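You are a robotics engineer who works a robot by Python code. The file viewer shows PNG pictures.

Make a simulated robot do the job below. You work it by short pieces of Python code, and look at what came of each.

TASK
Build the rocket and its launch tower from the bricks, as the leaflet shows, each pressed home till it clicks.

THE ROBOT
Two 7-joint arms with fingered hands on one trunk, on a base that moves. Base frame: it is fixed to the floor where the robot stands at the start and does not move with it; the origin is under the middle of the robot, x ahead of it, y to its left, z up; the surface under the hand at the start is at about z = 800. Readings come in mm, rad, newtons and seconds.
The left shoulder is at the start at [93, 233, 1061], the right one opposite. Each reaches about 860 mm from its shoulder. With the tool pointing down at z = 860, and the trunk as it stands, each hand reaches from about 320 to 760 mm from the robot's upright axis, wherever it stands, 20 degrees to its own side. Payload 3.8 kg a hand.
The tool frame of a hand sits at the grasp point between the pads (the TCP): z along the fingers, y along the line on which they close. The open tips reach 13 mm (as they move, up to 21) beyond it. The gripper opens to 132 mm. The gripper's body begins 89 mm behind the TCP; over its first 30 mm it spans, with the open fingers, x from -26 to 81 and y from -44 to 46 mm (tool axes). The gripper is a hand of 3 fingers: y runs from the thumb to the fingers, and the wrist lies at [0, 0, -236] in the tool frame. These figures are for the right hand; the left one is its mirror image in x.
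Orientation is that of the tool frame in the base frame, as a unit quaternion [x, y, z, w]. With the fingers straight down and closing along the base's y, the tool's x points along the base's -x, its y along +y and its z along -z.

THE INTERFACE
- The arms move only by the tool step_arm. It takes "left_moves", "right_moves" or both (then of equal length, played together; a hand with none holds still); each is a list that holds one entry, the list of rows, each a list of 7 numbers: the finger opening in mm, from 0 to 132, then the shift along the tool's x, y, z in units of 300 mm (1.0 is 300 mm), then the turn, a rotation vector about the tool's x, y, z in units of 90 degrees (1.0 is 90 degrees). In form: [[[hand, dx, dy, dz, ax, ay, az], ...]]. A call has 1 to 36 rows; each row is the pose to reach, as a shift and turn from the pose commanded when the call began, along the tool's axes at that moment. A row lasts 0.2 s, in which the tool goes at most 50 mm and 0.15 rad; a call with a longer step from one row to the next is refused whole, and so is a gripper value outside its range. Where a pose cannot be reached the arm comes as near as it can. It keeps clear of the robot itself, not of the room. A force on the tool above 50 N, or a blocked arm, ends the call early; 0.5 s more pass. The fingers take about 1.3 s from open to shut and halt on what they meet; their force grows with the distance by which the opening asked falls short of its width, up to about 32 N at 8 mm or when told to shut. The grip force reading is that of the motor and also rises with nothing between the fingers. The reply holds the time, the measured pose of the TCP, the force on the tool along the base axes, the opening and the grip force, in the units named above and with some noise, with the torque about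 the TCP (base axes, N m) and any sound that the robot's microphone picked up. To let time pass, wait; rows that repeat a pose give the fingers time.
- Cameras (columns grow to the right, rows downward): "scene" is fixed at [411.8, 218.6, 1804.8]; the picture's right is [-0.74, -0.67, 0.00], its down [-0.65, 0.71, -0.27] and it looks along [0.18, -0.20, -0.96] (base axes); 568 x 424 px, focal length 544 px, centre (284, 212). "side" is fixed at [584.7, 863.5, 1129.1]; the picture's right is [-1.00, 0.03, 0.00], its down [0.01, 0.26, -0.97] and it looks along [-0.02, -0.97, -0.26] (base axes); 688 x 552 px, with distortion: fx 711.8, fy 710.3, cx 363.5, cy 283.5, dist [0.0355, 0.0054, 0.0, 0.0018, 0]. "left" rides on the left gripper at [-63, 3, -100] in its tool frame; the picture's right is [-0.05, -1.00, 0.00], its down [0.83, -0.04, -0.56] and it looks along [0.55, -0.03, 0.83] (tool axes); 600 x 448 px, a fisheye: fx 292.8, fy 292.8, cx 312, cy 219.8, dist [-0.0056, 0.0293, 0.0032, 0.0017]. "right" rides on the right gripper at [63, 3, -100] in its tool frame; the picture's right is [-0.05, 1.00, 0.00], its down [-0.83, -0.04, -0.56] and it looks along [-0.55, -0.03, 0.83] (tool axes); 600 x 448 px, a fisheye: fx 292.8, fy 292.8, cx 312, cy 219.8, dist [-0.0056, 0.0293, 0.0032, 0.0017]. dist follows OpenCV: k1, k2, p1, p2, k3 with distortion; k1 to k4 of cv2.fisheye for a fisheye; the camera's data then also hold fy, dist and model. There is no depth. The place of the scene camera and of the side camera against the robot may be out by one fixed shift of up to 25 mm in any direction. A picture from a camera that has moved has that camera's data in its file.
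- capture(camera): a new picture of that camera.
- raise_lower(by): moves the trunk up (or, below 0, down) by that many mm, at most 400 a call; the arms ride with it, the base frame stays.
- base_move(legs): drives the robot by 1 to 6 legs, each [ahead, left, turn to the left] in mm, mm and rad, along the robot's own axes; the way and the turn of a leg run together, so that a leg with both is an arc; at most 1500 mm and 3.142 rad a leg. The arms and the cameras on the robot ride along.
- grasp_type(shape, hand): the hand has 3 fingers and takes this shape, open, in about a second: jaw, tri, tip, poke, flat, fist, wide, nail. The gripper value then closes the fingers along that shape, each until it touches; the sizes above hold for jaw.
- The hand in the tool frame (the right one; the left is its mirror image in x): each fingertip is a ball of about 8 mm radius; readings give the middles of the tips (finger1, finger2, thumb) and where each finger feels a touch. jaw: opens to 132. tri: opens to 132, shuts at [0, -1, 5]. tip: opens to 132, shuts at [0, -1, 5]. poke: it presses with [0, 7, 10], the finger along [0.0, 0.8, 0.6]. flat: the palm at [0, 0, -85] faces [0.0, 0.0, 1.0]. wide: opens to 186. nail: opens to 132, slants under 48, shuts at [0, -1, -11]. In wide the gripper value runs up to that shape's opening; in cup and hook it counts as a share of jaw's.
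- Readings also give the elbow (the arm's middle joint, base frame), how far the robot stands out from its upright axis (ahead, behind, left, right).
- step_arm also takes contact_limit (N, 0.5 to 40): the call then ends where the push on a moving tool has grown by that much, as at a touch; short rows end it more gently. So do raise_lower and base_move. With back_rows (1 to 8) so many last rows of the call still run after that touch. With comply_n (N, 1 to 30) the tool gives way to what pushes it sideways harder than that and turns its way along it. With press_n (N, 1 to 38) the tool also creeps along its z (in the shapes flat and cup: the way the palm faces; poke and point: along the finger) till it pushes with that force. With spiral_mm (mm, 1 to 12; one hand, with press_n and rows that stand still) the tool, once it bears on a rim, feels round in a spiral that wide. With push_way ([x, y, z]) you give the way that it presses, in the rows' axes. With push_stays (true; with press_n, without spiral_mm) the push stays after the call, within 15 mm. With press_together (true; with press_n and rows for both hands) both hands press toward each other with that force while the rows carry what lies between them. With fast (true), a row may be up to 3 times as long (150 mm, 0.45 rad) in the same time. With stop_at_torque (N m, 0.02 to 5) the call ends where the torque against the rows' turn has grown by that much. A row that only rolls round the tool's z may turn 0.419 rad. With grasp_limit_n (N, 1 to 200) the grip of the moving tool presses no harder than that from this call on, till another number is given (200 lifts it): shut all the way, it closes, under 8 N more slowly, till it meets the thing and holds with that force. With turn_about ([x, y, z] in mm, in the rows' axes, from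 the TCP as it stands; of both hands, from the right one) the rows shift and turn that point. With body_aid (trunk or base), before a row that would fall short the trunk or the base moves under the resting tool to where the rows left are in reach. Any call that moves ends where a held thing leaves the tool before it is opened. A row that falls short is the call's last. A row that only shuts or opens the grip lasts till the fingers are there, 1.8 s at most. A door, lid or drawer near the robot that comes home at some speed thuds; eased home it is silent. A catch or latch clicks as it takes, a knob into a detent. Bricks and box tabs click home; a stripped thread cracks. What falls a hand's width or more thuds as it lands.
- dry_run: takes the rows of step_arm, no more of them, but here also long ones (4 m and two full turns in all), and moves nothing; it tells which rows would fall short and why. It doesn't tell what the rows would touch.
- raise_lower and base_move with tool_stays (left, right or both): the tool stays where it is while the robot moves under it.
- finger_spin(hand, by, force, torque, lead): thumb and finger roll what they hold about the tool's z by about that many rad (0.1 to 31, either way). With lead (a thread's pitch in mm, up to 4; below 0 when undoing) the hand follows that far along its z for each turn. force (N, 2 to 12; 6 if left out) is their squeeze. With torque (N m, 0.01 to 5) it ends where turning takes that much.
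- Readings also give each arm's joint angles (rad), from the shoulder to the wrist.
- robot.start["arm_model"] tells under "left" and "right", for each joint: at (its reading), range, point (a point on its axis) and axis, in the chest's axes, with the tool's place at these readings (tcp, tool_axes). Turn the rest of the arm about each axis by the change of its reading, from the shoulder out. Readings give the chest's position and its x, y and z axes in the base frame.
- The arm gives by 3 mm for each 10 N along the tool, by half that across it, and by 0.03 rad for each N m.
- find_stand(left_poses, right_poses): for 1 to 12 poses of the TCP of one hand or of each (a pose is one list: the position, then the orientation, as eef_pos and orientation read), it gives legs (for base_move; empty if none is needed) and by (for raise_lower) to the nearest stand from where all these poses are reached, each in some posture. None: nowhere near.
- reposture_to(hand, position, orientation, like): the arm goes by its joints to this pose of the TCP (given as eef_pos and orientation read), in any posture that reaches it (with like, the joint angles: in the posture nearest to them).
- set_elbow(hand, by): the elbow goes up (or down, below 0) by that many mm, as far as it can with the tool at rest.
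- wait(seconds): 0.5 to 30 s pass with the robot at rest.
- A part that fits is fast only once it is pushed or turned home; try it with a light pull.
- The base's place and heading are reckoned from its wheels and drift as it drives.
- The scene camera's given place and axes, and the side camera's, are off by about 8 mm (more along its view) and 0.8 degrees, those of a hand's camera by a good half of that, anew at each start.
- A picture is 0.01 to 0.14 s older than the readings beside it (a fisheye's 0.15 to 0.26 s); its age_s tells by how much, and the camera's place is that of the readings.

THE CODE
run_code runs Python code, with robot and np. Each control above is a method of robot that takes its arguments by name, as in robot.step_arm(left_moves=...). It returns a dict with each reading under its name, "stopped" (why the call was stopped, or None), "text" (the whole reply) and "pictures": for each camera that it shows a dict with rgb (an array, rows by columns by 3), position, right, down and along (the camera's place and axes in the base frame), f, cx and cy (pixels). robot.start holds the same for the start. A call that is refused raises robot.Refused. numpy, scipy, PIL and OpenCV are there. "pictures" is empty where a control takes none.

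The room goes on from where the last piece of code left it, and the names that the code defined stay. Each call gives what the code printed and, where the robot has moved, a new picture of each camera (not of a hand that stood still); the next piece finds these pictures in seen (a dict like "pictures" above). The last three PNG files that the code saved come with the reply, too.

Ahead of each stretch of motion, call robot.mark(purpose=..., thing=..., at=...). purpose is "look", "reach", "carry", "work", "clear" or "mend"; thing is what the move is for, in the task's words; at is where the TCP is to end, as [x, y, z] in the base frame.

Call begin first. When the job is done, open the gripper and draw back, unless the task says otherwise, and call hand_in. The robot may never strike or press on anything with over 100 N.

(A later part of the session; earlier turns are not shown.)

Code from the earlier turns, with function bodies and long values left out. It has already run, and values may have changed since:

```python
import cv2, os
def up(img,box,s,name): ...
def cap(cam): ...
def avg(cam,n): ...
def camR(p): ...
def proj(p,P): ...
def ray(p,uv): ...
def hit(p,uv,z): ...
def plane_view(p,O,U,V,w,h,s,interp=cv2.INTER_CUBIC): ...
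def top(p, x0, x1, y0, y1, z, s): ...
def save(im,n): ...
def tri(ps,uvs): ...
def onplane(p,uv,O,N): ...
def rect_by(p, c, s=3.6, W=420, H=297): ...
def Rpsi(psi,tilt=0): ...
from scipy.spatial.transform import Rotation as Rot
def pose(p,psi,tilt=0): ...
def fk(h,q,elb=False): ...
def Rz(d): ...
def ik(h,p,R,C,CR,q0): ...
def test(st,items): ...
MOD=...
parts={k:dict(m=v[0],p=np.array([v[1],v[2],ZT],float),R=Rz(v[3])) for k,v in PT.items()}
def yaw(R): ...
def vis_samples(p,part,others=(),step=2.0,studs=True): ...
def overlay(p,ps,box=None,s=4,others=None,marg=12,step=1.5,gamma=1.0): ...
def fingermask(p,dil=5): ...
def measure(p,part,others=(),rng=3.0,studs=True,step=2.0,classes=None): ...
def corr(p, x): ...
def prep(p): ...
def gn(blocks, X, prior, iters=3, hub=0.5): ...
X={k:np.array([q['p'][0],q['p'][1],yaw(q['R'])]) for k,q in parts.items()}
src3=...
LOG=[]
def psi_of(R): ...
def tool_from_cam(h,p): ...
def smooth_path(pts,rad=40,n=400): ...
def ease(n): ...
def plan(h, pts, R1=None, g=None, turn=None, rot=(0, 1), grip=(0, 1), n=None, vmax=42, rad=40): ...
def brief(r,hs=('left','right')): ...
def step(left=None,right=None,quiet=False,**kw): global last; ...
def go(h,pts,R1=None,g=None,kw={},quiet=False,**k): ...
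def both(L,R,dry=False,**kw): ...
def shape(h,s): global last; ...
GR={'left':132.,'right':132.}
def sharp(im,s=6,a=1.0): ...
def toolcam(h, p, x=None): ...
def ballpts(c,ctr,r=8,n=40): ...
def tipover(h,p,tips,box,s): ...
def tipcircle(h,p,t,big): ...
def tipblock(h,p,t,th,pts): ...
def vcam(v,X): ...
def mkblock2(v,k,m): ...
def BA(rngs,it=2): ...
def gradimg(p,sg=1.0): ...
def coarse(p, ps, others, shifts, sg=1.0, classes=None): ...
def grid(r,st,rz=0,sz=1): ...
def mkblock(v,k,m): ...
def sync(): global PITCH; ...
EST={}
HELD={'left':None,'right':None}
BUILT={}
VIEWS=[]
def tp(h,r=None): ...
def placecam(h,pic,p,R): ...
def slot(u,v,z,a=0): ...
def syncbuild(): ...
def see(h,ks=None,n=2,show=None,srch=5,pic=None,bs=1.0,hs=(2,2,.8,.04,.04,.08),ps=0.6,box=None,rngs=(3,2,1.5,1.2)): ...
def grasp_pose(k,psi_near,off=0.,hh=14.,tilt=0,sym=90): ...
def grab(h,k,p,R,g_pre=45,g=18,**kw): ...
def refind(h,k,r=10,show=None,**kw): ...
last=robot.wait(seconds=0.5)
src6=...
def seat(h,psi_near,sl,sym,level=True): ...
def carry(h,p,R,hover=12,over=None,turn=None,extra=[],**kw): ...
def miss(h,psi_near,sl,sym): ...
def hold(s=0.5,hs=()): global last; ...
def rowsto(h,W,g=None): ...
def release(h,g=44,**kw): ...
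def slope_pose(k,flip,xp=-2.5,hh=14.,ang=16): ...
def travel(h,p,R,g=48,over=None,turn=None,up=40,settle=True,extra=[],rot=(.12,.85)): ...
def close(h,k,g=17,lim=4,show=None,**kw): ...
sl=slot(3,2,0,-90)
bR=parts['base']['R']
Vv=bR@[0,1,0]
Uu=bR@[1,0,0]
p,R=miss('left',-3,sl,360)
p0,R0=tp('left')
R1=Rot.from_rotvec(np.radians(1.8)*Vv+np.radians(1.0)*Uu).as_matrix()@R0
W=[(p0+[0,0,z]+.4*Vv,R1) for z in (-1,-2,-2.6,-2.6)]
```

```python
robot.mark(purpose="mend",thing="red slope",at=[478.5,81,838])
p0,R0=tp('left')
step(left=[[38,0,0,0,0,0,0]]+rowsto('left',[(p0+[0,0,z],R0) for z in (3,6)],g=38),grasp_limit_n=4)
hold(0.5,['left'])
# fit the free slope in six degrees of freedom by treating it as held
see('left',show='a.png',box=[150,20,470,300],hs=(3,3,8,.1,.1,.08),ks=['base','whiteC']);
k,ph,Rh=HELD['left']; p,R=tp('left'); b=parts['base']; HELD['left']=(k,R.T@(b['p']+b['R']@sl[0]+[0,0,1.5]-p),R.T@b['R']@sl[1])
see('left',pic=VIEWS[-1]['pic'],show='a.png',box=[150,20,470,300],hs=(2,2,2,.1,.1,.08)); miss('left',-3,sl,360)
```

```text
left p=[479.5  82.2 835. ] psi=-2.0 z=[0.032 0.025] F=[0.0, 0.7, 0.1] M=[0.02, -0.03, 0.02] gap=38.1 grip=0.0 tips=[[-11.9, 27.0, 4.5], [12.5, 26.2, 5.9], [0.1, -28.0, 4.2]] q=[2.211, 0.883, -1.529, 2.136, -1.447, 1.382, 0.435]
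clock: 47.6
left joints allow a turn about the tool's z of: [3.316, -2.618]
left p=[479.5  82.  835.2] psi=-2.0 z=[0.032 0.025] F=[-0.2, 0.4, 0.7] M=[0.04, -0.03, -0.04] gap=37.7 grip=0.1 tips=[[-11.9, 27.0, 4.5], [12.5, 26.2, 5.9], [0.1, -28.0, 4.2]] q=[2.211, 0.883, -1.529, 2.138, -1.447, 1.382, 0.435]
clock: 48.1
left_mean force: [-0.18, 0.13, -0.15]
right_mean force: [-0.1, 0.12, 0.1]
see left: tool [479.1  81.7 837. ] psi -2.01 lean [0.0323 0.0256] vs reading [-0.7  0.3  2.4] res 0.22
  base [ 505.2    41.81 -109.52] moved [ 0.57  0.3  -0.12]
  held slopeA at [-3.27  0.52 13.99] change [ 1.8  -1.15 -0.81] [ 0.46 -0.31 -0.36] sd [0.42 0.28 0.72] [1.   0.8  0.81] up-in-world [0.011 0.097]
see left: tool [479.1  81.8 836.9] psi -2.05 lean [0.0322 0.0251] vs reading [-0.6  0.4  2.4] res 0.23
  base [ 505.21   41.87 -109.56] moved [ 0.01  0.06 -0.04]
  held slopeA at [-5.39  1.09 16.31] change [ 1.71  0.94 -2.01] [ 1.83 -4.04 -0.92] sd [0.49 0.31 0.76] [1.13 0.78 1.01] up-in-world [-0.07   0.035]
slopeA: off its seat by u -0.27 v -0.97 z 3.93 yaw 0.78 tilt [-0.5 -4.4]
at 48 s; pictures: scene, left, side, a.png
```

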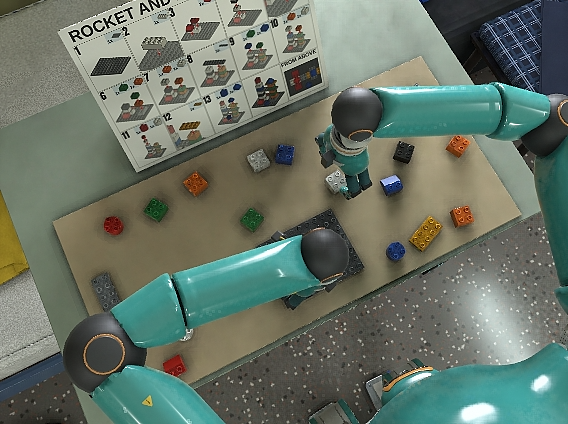

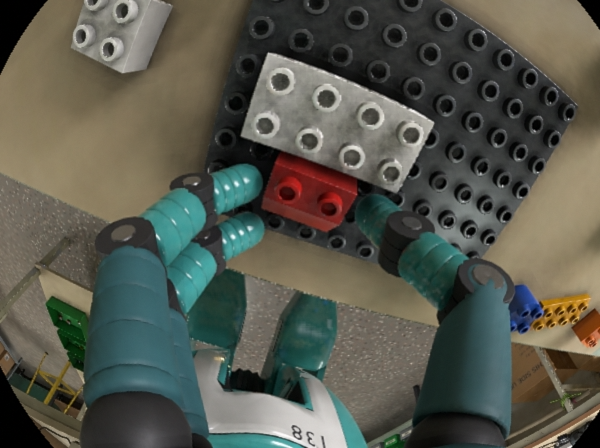

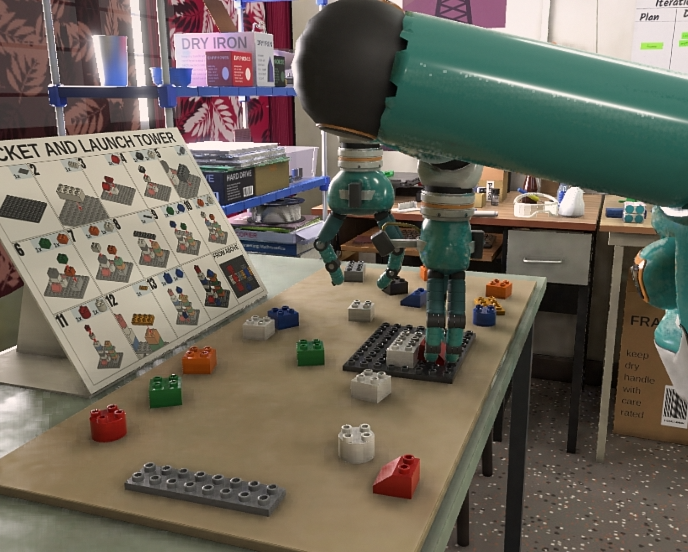

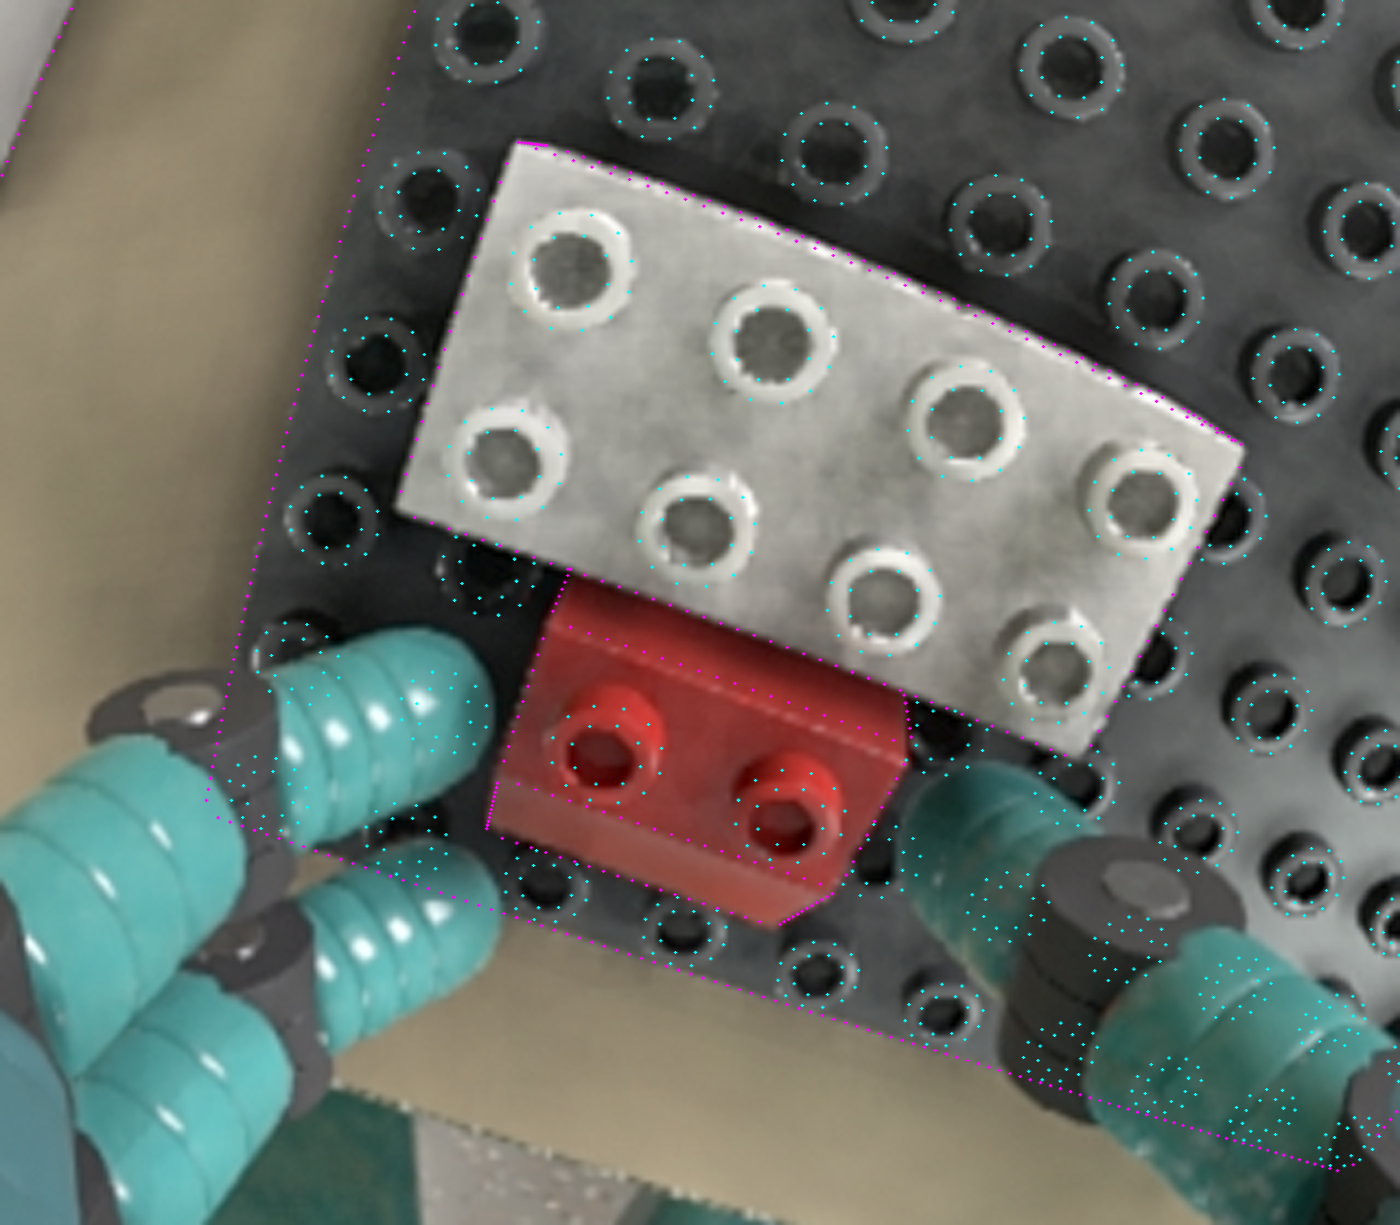

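```python
HELD['left']=None; BUILT['slopeA']=(sl[0]+[0,-1,3.9],Rot.from_rotvec([np.radians(4.4),0,0]).as_matrix()@sl[1]); syncbuild()
q=parts['slopeA']; top_=q['p']+q['R']@[-6.5,0,23.3]
Rp_=Rpsi(yaw(parts['base']['R'])+90+35); pp=top_+[0,0,8]-Rp_@[-6,-.5,4.6]
print(top_,pp,psi_of(Rp_))
p0,R0=tp('left')
robot.mark(purpose="work",thing="red slope",at=[float(v) for v in pp])
W=[(p0+[0,0,8],R0),(p0+[0,0,19],R0),(p0+[0,0,26],R0)]
rows=rowsto('left',W,g=38)
for f,g in ((.35,24),(.7,10),(1,0)):
    Ri=R0@Rot.from_rotvec(f*Rot.from_matrix(R0.T@Rp_).as_rotvec()).as_matrix()
    rows+=rowsto('left',[((1-f)*(p0+[0,0,30])+f*(pp+[0,0,4]),Ri)],g=g)
step(left=rows)
hold(0.5,['left'])
see('left',ks=['base','whiteC'],show='a.png',box=[150,20,470,300]); print(np.round(tp('left')[0]-pp,2))
```

```text
[489.33608642  81.30589202 844.53000281] [483.41951076  80.19048517 857.13000281] 15.439874345155827
left p=[484.4  79.  858.1] psi=15.4 z=[-0.002 -0.   ] F=[0.4, 0.5, 0.1] M=[0.01, -0.03, -0.01] gap=5.4 grip=0.0 tips=[[-12.1, 11.4, 5.6], [12.5, 9.8, 5.0], [-0.8, -11.5, 3.9]] q=[2.231, 0.922, -1.504, 2.112, -1.374, 1.374, 0.675]
clock: 49.8
left joints allow a turn about the tool's z of: [3.665, -2.618]
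left p=[484.3  79.  858.4] psi=15.3 z=[-0.002 -0.002] F=[1.3, 0.0, -0.1] M=[0.0, 0.01, 0.05] gap=0.0 grip=3.8 tips=[[-12.0, 5.7, 5.1], [12.4, 4.5, 4.5], [0.1, -5.7, 4.2]] q=[2.231, 0.922, -1.503, 2.112, -1.374, 1.374, 0.674]
clock: 50.3
left_mean force: [-0.12, 0.31, 0.03]
right_mean force: [0.05, 0.3, 0.0]
see left: tool [482.8  79.2 861. ] psi 15.32 lean [-0.0024 -0.0026] vs reading [-0.6  0.2  2.3] res 0.22
  base [ 505.25   41.59 -109.64] moved [ 0.04 -0.27 -0.08]
[-0.64 -1.03  3.89]
at 50 s; pictures: scene, left, side, a.png
```

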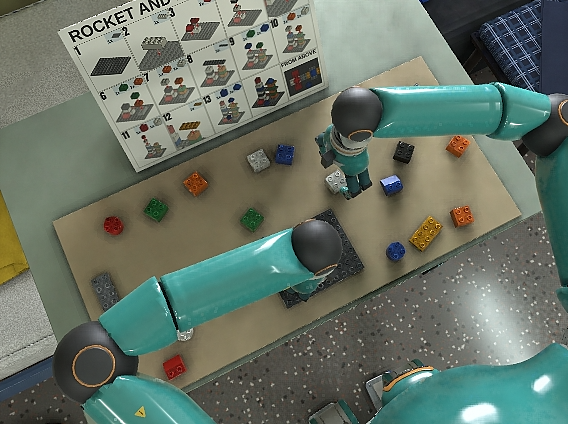

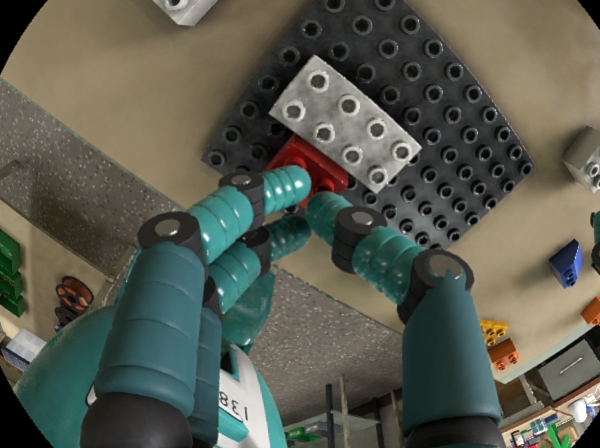

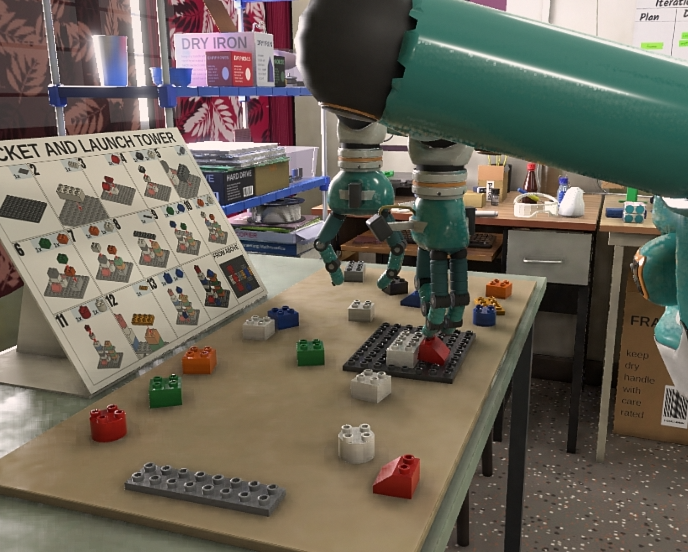

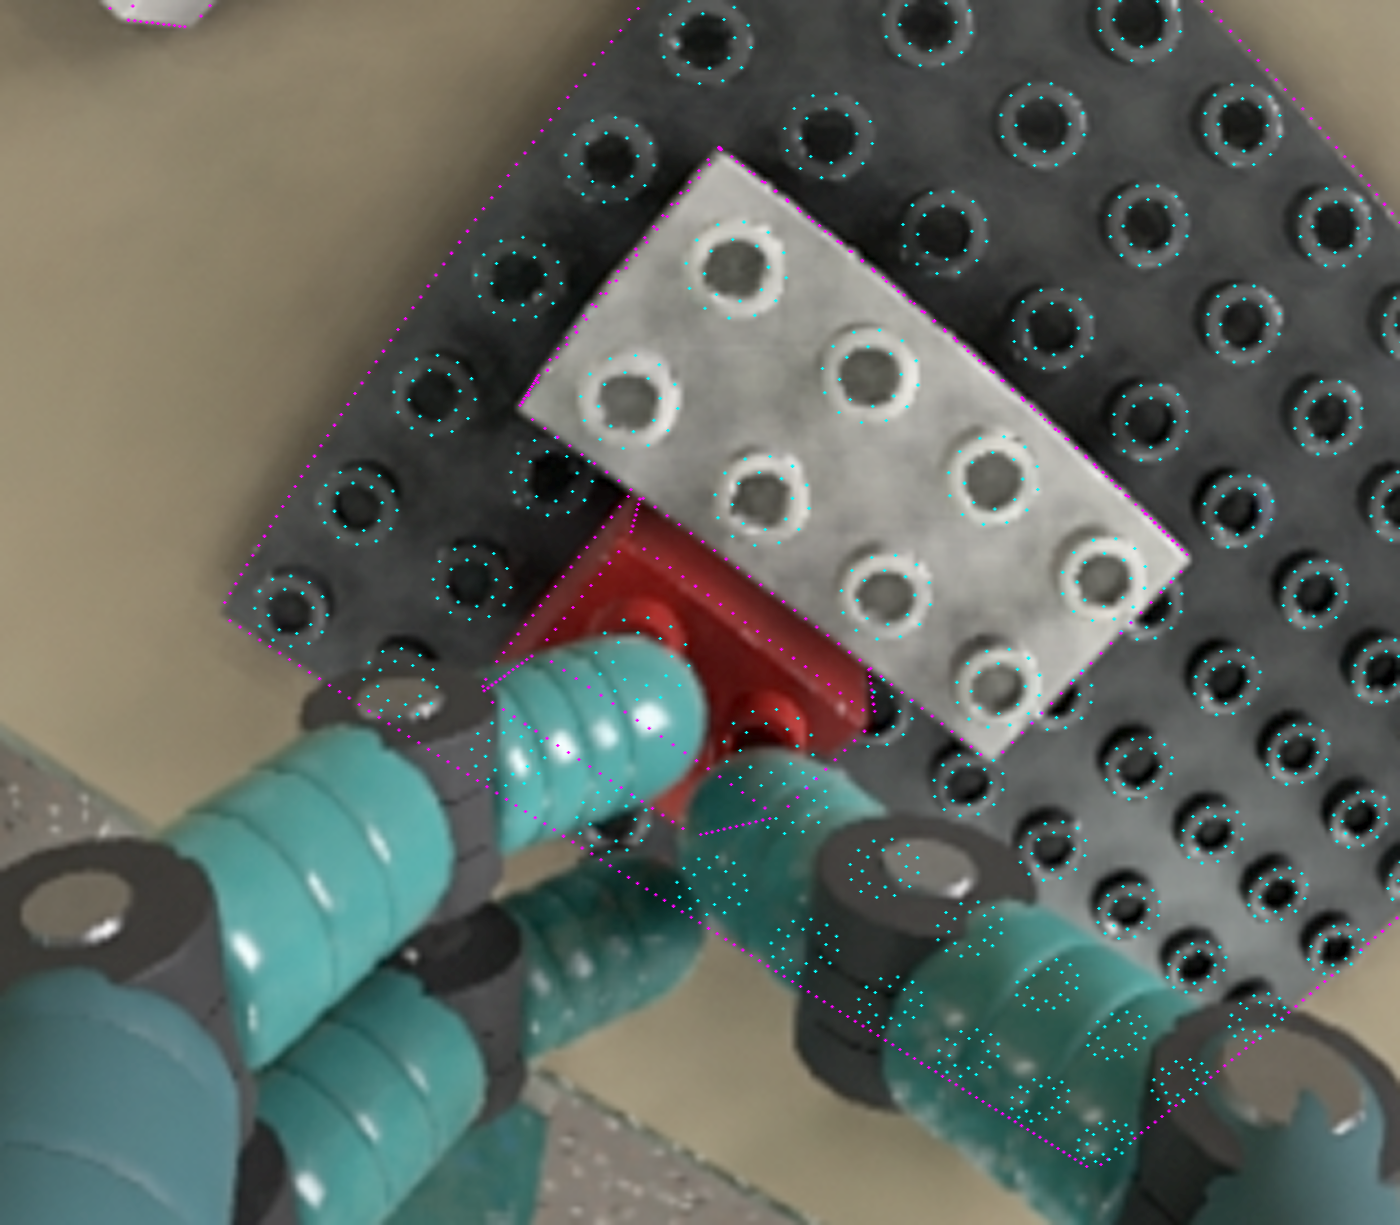

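```python
bR=parts['base']['R']; Vv=bR@[0,1,0]; Uu=bR@[1,0,0]
step(left=rowsto('left',[(pp+[0,0,z]+v*Vv,Rp_) for z,v in ((1.5,0),(-.5,0),(-2,.8),(-3.5,1.8),(-5,2.6),(-6.5,3),(-8,3),(-9.5,3),(-11,3),(-12.5,3))]),contact_limit=13)
hold(0.5,['left'])
BUILT['slopeA']=sl; syncbuild()
see('left',ks=['base','whiteC'],show='a.png',box=[150,20,470,300]); print(np.round(tp('left')[0]-pp,2))
```

```text
left p=[488.4  78.1 848.2] psi=15.5 z=[0.006 0.001] F=[-0.3, 0.3, 6.8] M=[0.07, -0.05, -0.03] gap=0.0 grip=4.1 tips=[[-11.6, 3.4, 2.9], [11.9, 2.2, 3.6], [-0.5, -1.5, 1.6]] q=[2.211, 0.915, -1.518, 2.108, -1.408, 1.365, 0.677]
clock: 52.5
left joints allow a turn about the tool's z of: [3.665, -2.793]
left p=[488.7  78.1 848.3] psi=15.5 z=[0.008 0.001] F=[0.2, 1.3, 21.5] M=[0.04, -0.13, -0.13] gap=0.0 grip=4.6 tips=[[-11.6, 3.4, 2.9], [11.9, 2.2, 3.6], [-0.5, -1.5, 1.6]] q=[2.211, 0.915, -1.518, 2.108, -1.408, 1.367, 0.677]
clock: 53.0
left_mean force: [-0.62, 0.65, 13.9]
right_mean force: [0.2, 0.07, -0.33]
see left: tool [487.   78.6 850.4] psi 15.53 lean [ 0.0077 -0.0001] vs reading [-0.4  0.6  2.2] res 0.22
  base [ 505.42   41.36 -109.56] moved [ 0.18 -0.23  0.08]
[ 3.62 -1.55 -6.74]
at 53 s; pictures: scene, left, side, a.png
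```

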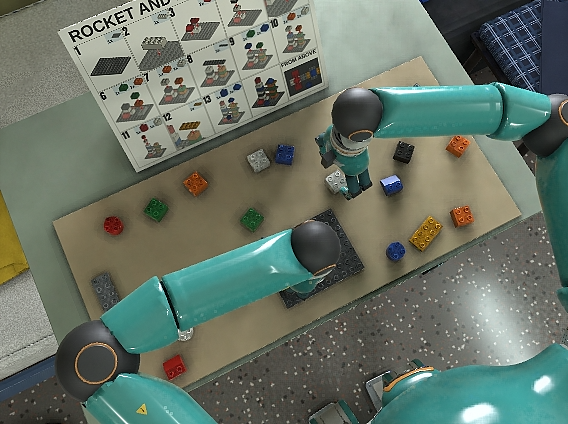

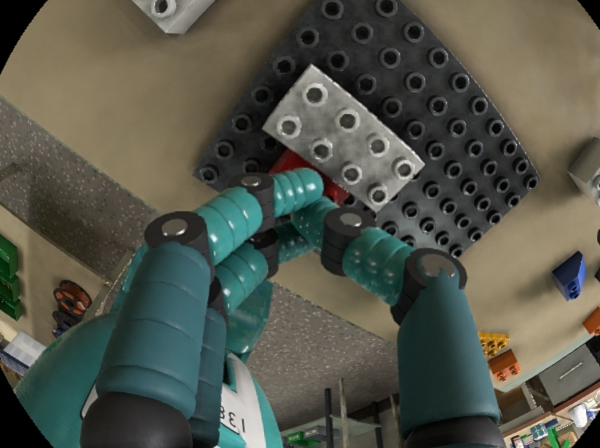

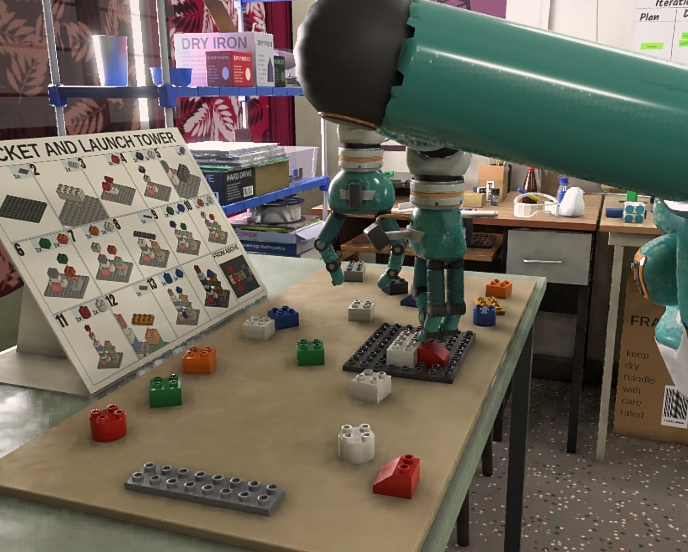

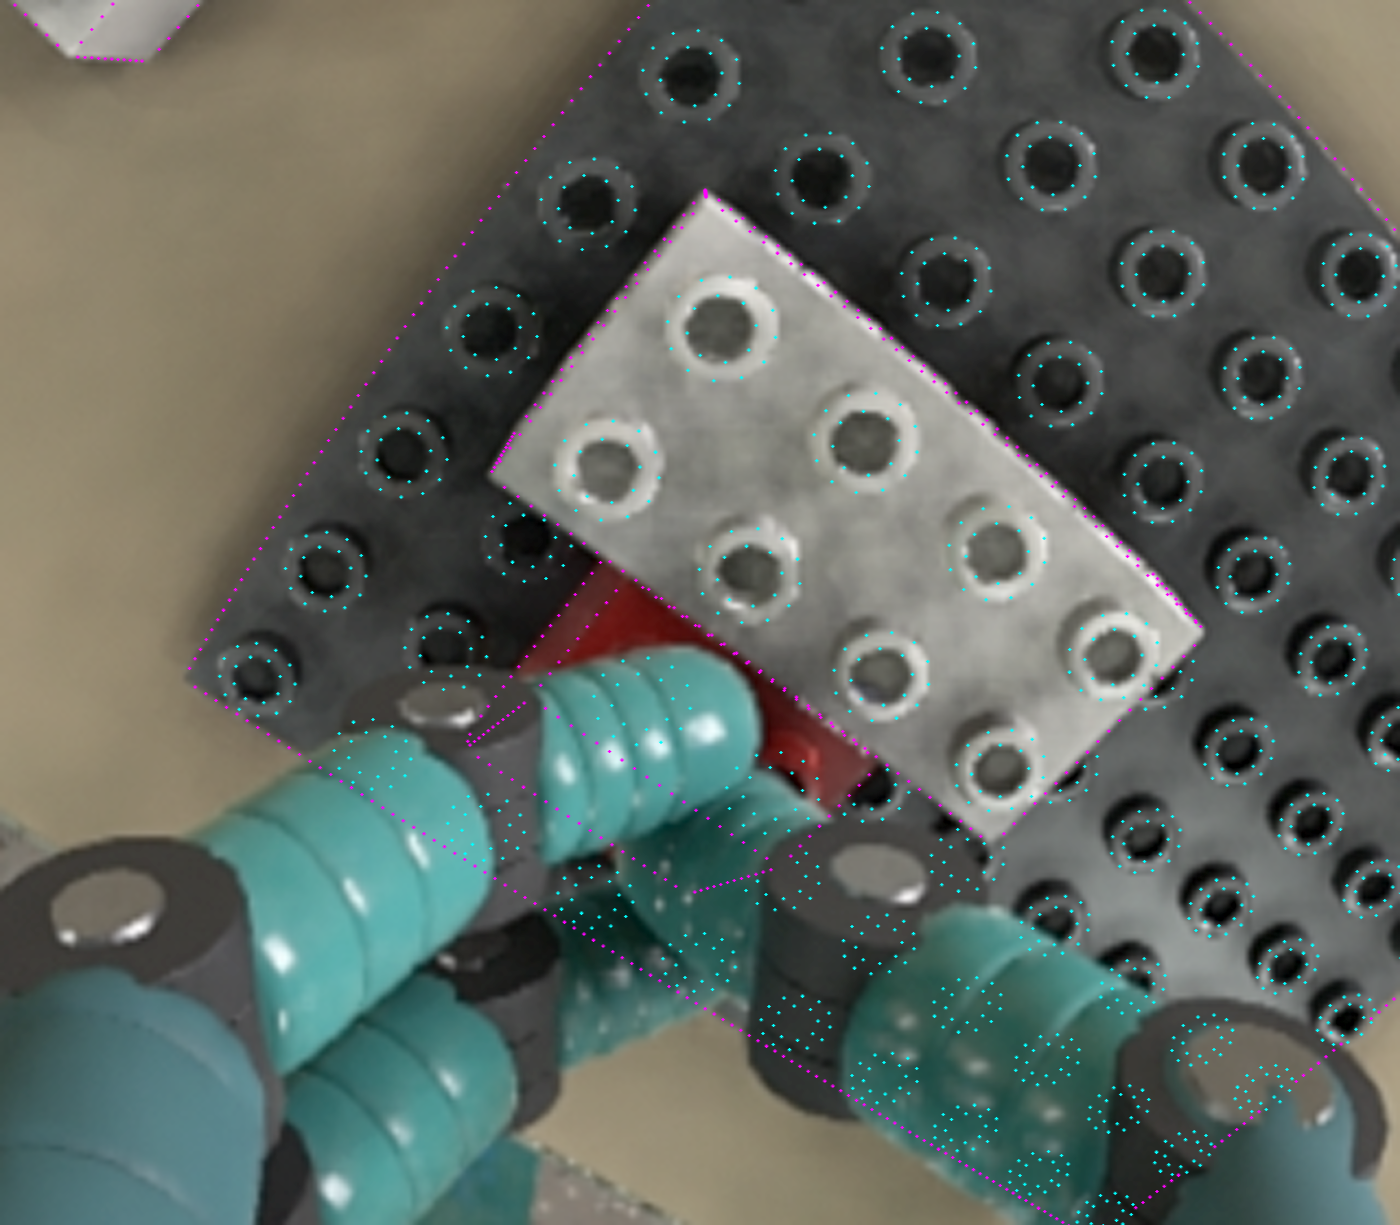

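```python
print([l['text'].splitlines()[-1] for l in LOG[-5:]]); print(last['text'][-300:])
def sideview(name='b.png',box=[360,300,490,390],n=4,s=11):
    sp=prep(avg('side',n)); cam=corr(sp,X['cam_side']); ks=['base']+list(BUILT)
    ps=[parts[k] for k in ks]; s_,_=coarse(cam,[parts['base']]+[parts[k] for k in ('whiteround','greenB') if k not in BUILT],ps,grid(3,.5,3,.5),classes=[0,1,4]); cam['position']=cam['position']-s_
    a=overlay(cam,[parts[k] for k in BUILT],box,s,others=ps,gamma=.7,step=2)
    x0,y0,x1,y1=box; b=cv2.resize(sp['rgb'][y0:y1,x0:x1],None,fx=s,fy=s,interpolation=cv2.INTER_CUBIC); b=(255*(b/255.)**.7).astype(np.uint8)
    save(np.hstack([a,b]),name); return cam
sideview(box=[380,315,460,380],s=10)
```

```text
['chest axes: [[0.8282, -0.2844, -0.4828], [0.3248, 0.9458, 0.0], [0.4567, -0.1569, 0.8757]]', 'chest axes: [[0.8284, -0.2844, -0.4826], [0.3248, 0.9458, 0.0001], [0.4564, -0.1569, 0.8758]]', 'chest axes: [[0.8281, -0.2844, -0.4831], [0.3248, 0.9458, 0.0], [0.4569, -0.1569, 0.8756]]', 'chest axes: [[0.8304, -0.2852, -0.4787], [0.3248, 0.9458, 0.0], [0.4528, -0.1555, 0.878]]', 'chest axes: [[0.8308, -0.2853, -0.4778], [0.3248, 0.9458, 0.0001], [0.4519, -0.1552, 0.8785]]']
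9]
right_elbow: [352.0, -303.4, 1063.2]
trunk travel left (down, up): [-353.0, 129.0]
robot x, y, heading: [97.5, 165.7, -0.328]
stands out: [600.0, 280.0, 400.0, 427.0]
chest position: [139.8, 151.9, 1054.4]
chest axes: [[0.8308, -0.2853, -0.478], [0.3248, 0.9458, 0.0001], [0.452, -0.1553, 0.8784]]
at 53 s; pictures: b.png
```

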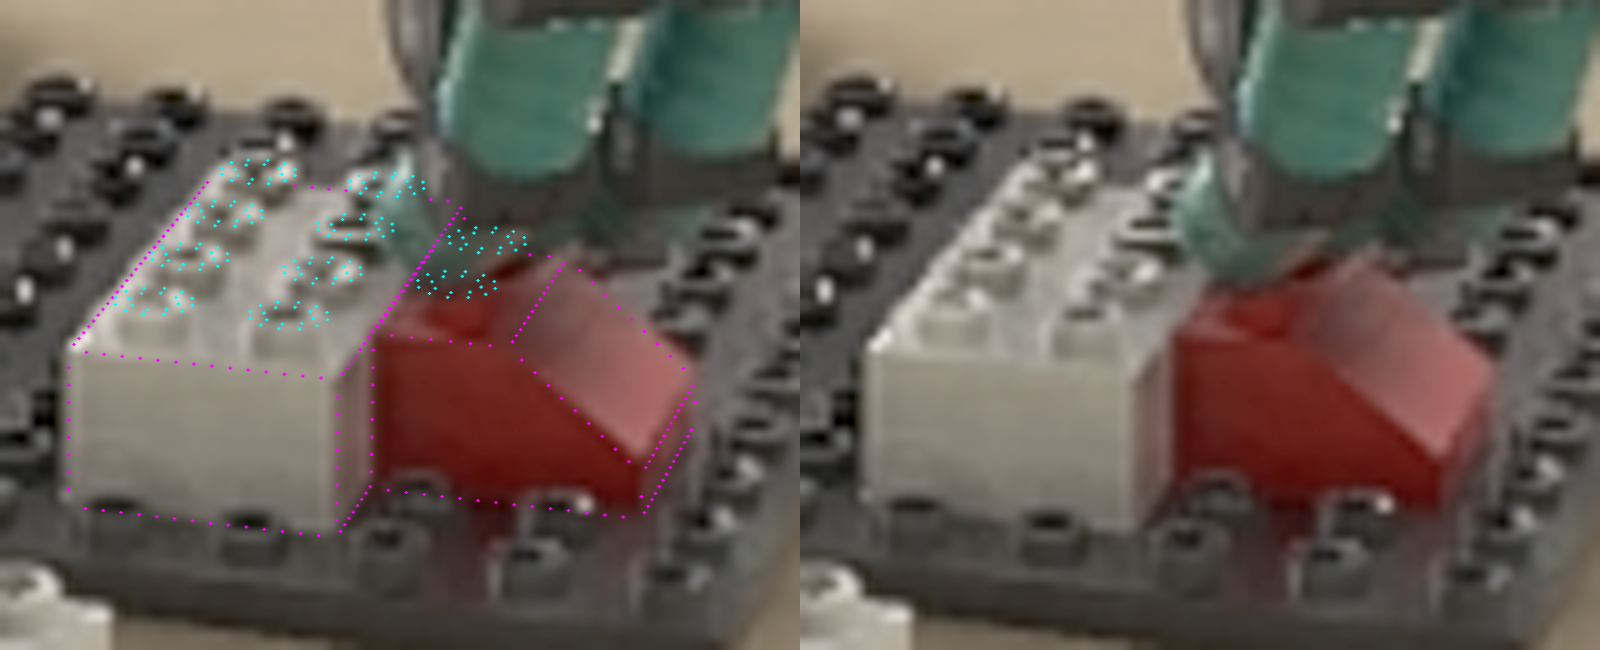

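```python
p0,R0=tp('left')
step(left=rowsto('left',[(p0+[0,0,z]+v*Vv,R0) for z,v in ((0,-1.2),(-.3,-2.4),(-.8,-3.5),(-1.2,-4))]))
hold(0.5,['left'])
sideview(box=[380,315,460,380],s=10)
```

```text
left p=[482.9  79.7 848.2] psi=15.5 z=[ 0.012 -0.002] F=[1.2, -1.2, 8.9] M=[0.15, -0.05, -0.03] gap=0.0 grip=4.5 tips=[[-11.6, 3.4, 2.9], [11.9, 2.2, 3.6], [0.1, -2.5, 1.4]] q=[2.213, 0.913, -1.517, 2.124, -1.415, 1.363, 0.696]
clock: 54.0
left joints allow a turn about the tool's z of: [3.665, -2.269]
heard: click
left p=[482.   82.1 846.5] psi=15.6 z=[0.008 0.003] F=[-0.1, 3.2, 13.6] M=[0.06, -0.14, 0.06] gap=0.0 grip=3.8 tips=[[-12.5, 3.1, 1.9], [11.9, 2.2, 3.6], [1.0, -0.9, 1.7]] q=[2.211, 0.913, -1.52, 2.126, -1.415, 1.365, 0.7]
clock: 54.5
left_mean force: [-0.36, 1.96, 15.83]
left_touch: [[-12.7, 1.1, 7.7], -, [-3.7, -1.4, 8.7]]
right_mean force: [0.01, -0.23, 0.15]
at 55 s; pictures: scene, left, side, b.png
```

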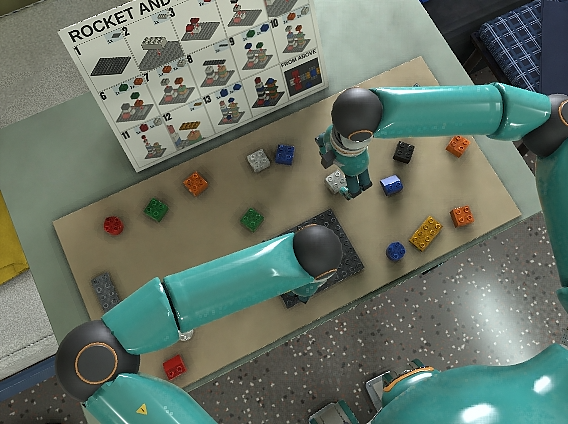

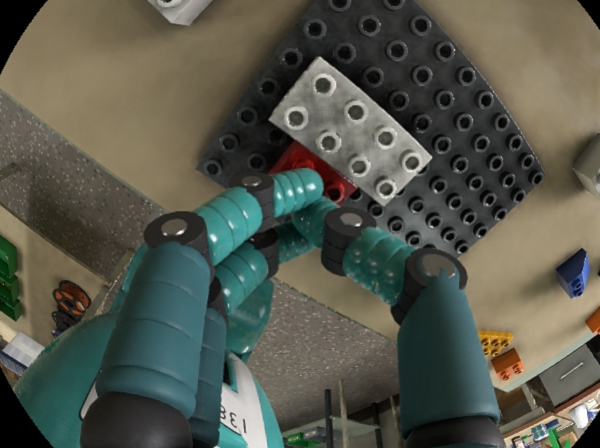

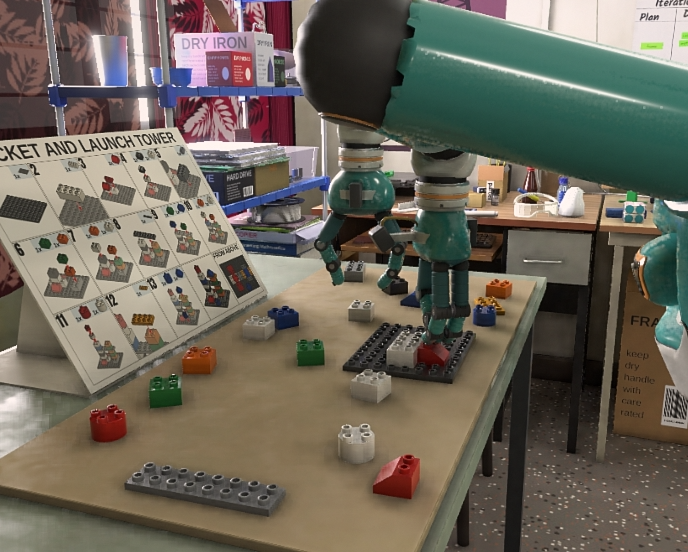

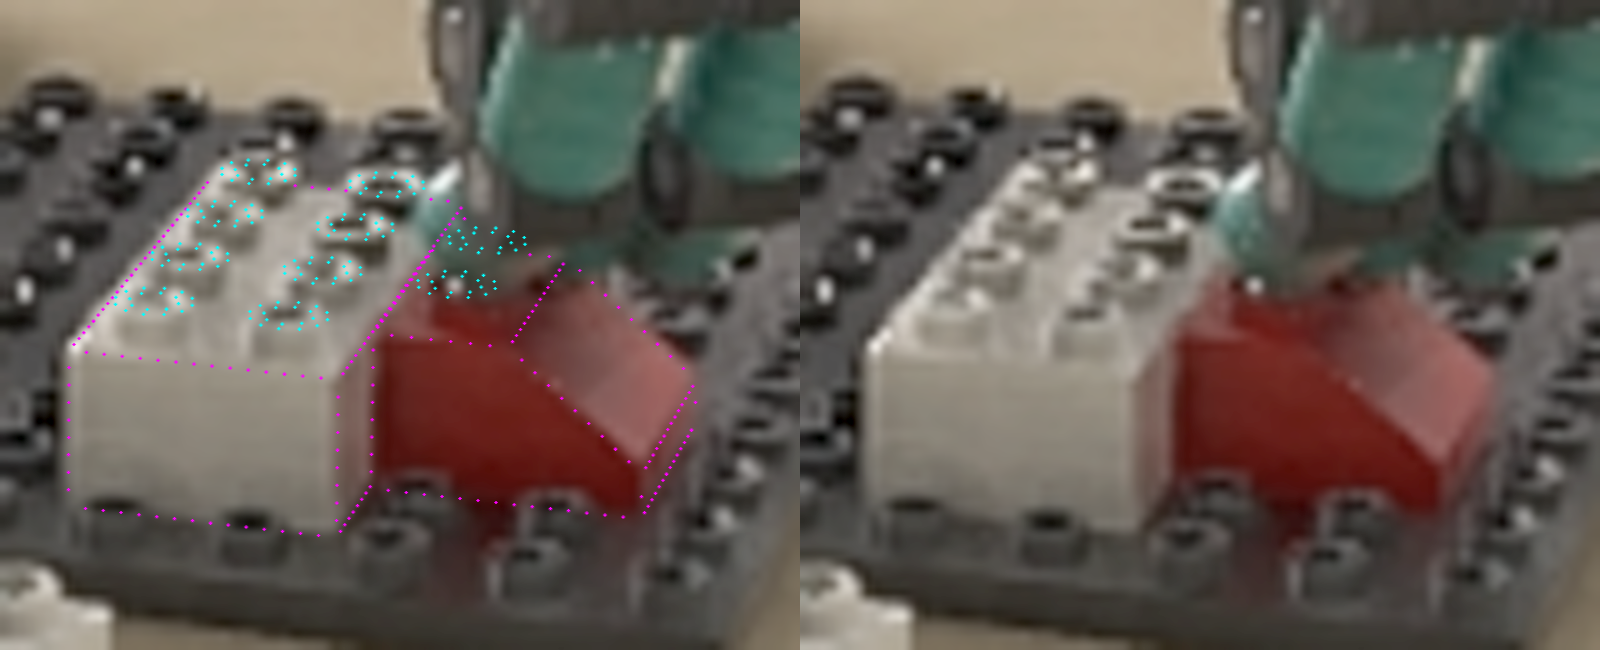

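```python
MOD['slope']=Model('slope',2,2,19.1,lip=6.3)
BIAS={'left':np.array([0,0,2.4]),'right':np.array([.7,.4,.3])}
CMD={'left':(pp+[0,0,-13.7]-Vv,Rp_),'right':(EST['right'][1],EST['right'][2])}
src3b=src3[src3.index('def plan('):src3.index('def brief(')].replace('p0,R0=tp(h)','p0,R0=CMD[h]'); exec(src3b)
exec(src6.replace('p0,R0=tp(h)','p0,R0=CMD[h]').replace('SLOT={}','').replace('; rows.append(rows[-1])','').replace('def miss(h,psi_near,sl,sym):','def miss(h,psi_near,sl,sym,level=True):').replace('p,R=seat(h,psi_near,sl,sym);','p,R=seat(h,psi_near,sl,sym,level);'))
def rowsto(h,W,g=None):
    p0,R0=CMD[h]; g=GR[h] if g is None else g
    return [[float(g)]+[float(v) for v in R0.T@(p-p0)/300]+[float(v) for v in Rot.from_matrix(R0.T@R).as_rotvec()/(np.pi/2)] for p,R in W]
def travel(h,p,R,g=46,over=None,turn=None,up=40,extra=[],rot=(.12,.85),grip=(.2,.6)):
    p0,R0=CMD[h]; over=max(p0[2],p[2])+up if over is None else over
    return dict(pts=[np.r_[p0[:2],over]]+list(extra)+[np.r_[p[:2],over],p],R1=R,g=g,turn=turn,rot=rot,grip=grip,rad=45)
def step(left=None,right=None,quiet=False,**kw):
    global last
    a={}; mv={h:r for h,r in (('left',left),('right',right)) if r is not None}
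    for h,r in mv.items(): a[h+'_moves']=[r]
    last=robot.step_arm(**a,**kw); LOG.append({k:v for k,v in last.items() if k!='pictures'})
    for h,r in mv.items():
        GR[h]=r[-1][0]; p0,R0=CMD[h]
        if last['stopped'] or 'press_n' in kw:
            p,R=tp(h,last); CMD[h]=(p+BIAS[h],R)
        else: CMD[h]=(p0+R0@np.array(r[-1][1:4])*300,R0@Rot.from_rotvec(np.array(r[-1][4:])*np.pi/2).as_matrix())
    if not quiet: brief(last,list(mv))
    return last
def look(h,**kw):
    # in free air and at rest: the picture corrects the commanded pose
    cam=see(h,**kw); p,R=tp(h); print('  vs commanded',np.round(p-CMD[h][0],1),np.round(np.degrees(Rot.from_matrix(R@CMD[h][1].T).as_rotvec()),2)); CMD[h]=(p,R)
def move(h,d): return step(**{h:plan(h,**d)})
pl,Rl=slope_pose('slopeB',False); print(pl,psi_of(Rl))
robot.mark(purpose="reach",thing="red slope",at=[float(v) for v in pl])
move('left',travel('left',pl+[0,0,1],Rl,over=890))
hold()
look('left',show='a.png',box=[180,80,440,280]); p,R=slope_pose('slopeB',False); print(np.round(R.T@(p-tp('left')[0]),2),psi_of(R)-psi_of(tp('left')[1]))
```

```text
[552.30888128 342.64097856 829.5       ] -34.156919400723154
left p=[552.4 343.3 828.8] psi=-33.8 z=[ 0.003 -0.003] F=[-0.3, 0.1, -0.1] M=[-0.02, -0.01, 0.03] gap=44.6 grip=0.0 tips=[[-12.5, 31.2, 5.5], [12.2, 31.6, 5.9], [-0.6, -31.7, 3.7]] q=[1.899, 1.826, -1.454, 2.363, -1.456, 1.326, -0.871]
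clock: 57.1
left joints allow a turn about the tool's z of: [2.094, -3.84]
see left: tool [553.5 343.2 831.3] psi -33.83 lean [ 0.0043 -0.0029] vs reading [1.7 0.4 2.2] res 0.23
  shifted {'slopeB': [-1.0, -0.0, 0.2]}
  vs commanded [1.2 0.5 0.8] [-0.17 -0.25  0.32]
[ 1.52 -1.69  1.76] -0.09984800850249087
at 58 s; pictures: scene, left, side, a.png
```

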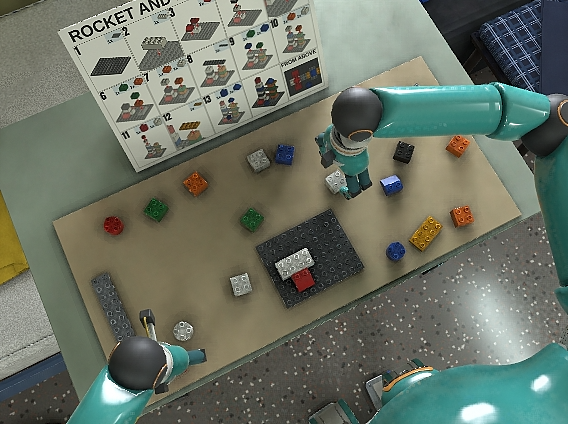

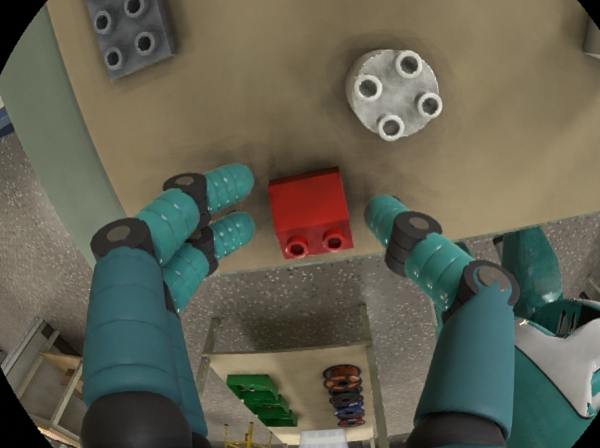

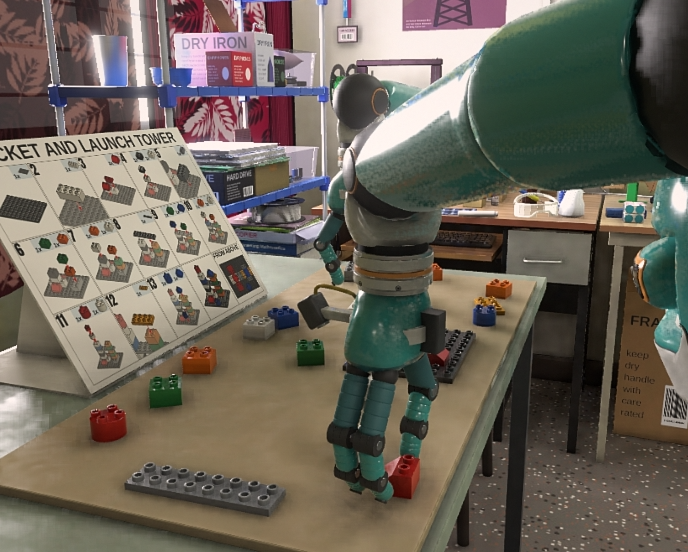

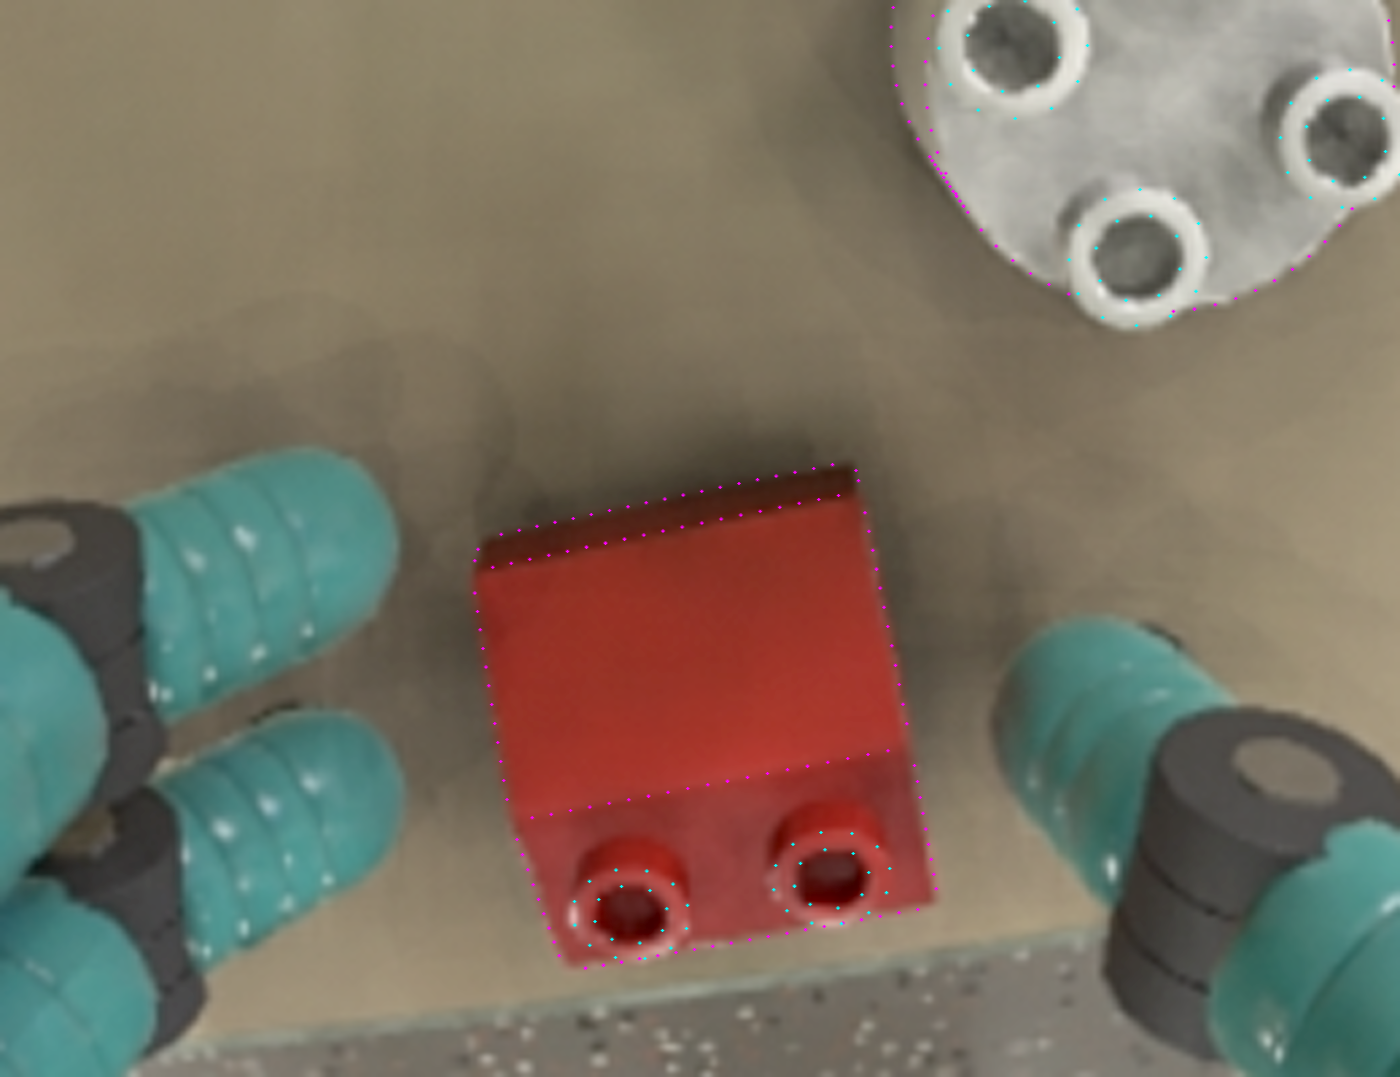

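```python
def close(h,k,p,R,g=17,lim=4):
    q=parts[k]; rows=[]
    if np.linalg.norm(p-CMD[h][0])>1.0 or np.linalg.norm(Rot.from_matrix(R@CMD[h][1].T).as_rotvec())>.02: rows=rowsto(h,[(p,R)],g=GR[h]-4)
    else: p,R=CMD[h]
    step(**{h:rows+rowsto(h,[(p,R)],g=g)},grasp_limit_n=lim)
    HELD[h]=(k,R.T@(q['p']-p),R.T@q['R'])
p,R=slope_pose('slopeB',False,xp=-3,hh=14.3)
close('left','slopeB',p,R)
hold(0.5,['left'])
see('left',show='a.png',box=[220,100,420,280],hs=(2,2,1.5,.05,.05,.1))
```

```text
left p=[549.3 343.1 828.5] psi=-33.9 z=[-0.003  0.005] F=[-0.1, 0.5, -0.1] M=[0.01, -0.02, 0.0] gap=22.1 grip=3.9 tips=[[-11.9, 17.8, 4.9], [12.1, 19.6, 4.7], [0.0, -19.7, 3.7]] q=[1.899, 1.822, -1.454, 2.367, -1.454, 1.333, -0.862]
clock: 59.0
left_touch: [[-8.4, 16.6, 14.0], [10.7, 15.0, 4.7], [-0.1, -15.4, 4.3]]
left joints allow a turn about the tool's z of: [2.094, -3.84]
left p=[549.2 343.3 828.4] psi=-33.9 z=[-0.003  0.005] F=[-0.9, 0.8, 3.0] M=[0.05, -0.04, -0.01] gap=21.1 grip=4.0 tips=[[-11.9, 17.8, 4.9], [11.7, 18.6, 4.7], [0.0, -19.7, 3.7]] q=[1.899, 1.822, -1.454, 2.368, -1.456, 1.333, -0.862]
clock: 59.5
left_mean force: [-0.4, 0.81, 1.85]
right_mean force: [-0.32, -0.11, 0.01]
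see left: tool [550.6 343.5 830.2] psi -33.85 lean [-0.002   0.0053] vs reading [1.4 0.2 2.4] res 0.26
  held slopeB at [ 6.73  0.67 17.64] change [ 3.33  0.68 -1.6 ] [2.28 1.2  2.27] sd [0.71 0.31 0.88] [1.12 1.43 1.21] up-in-world [0.042 0.015]
at 60 s; pictures: scene, left, side, a.png
```

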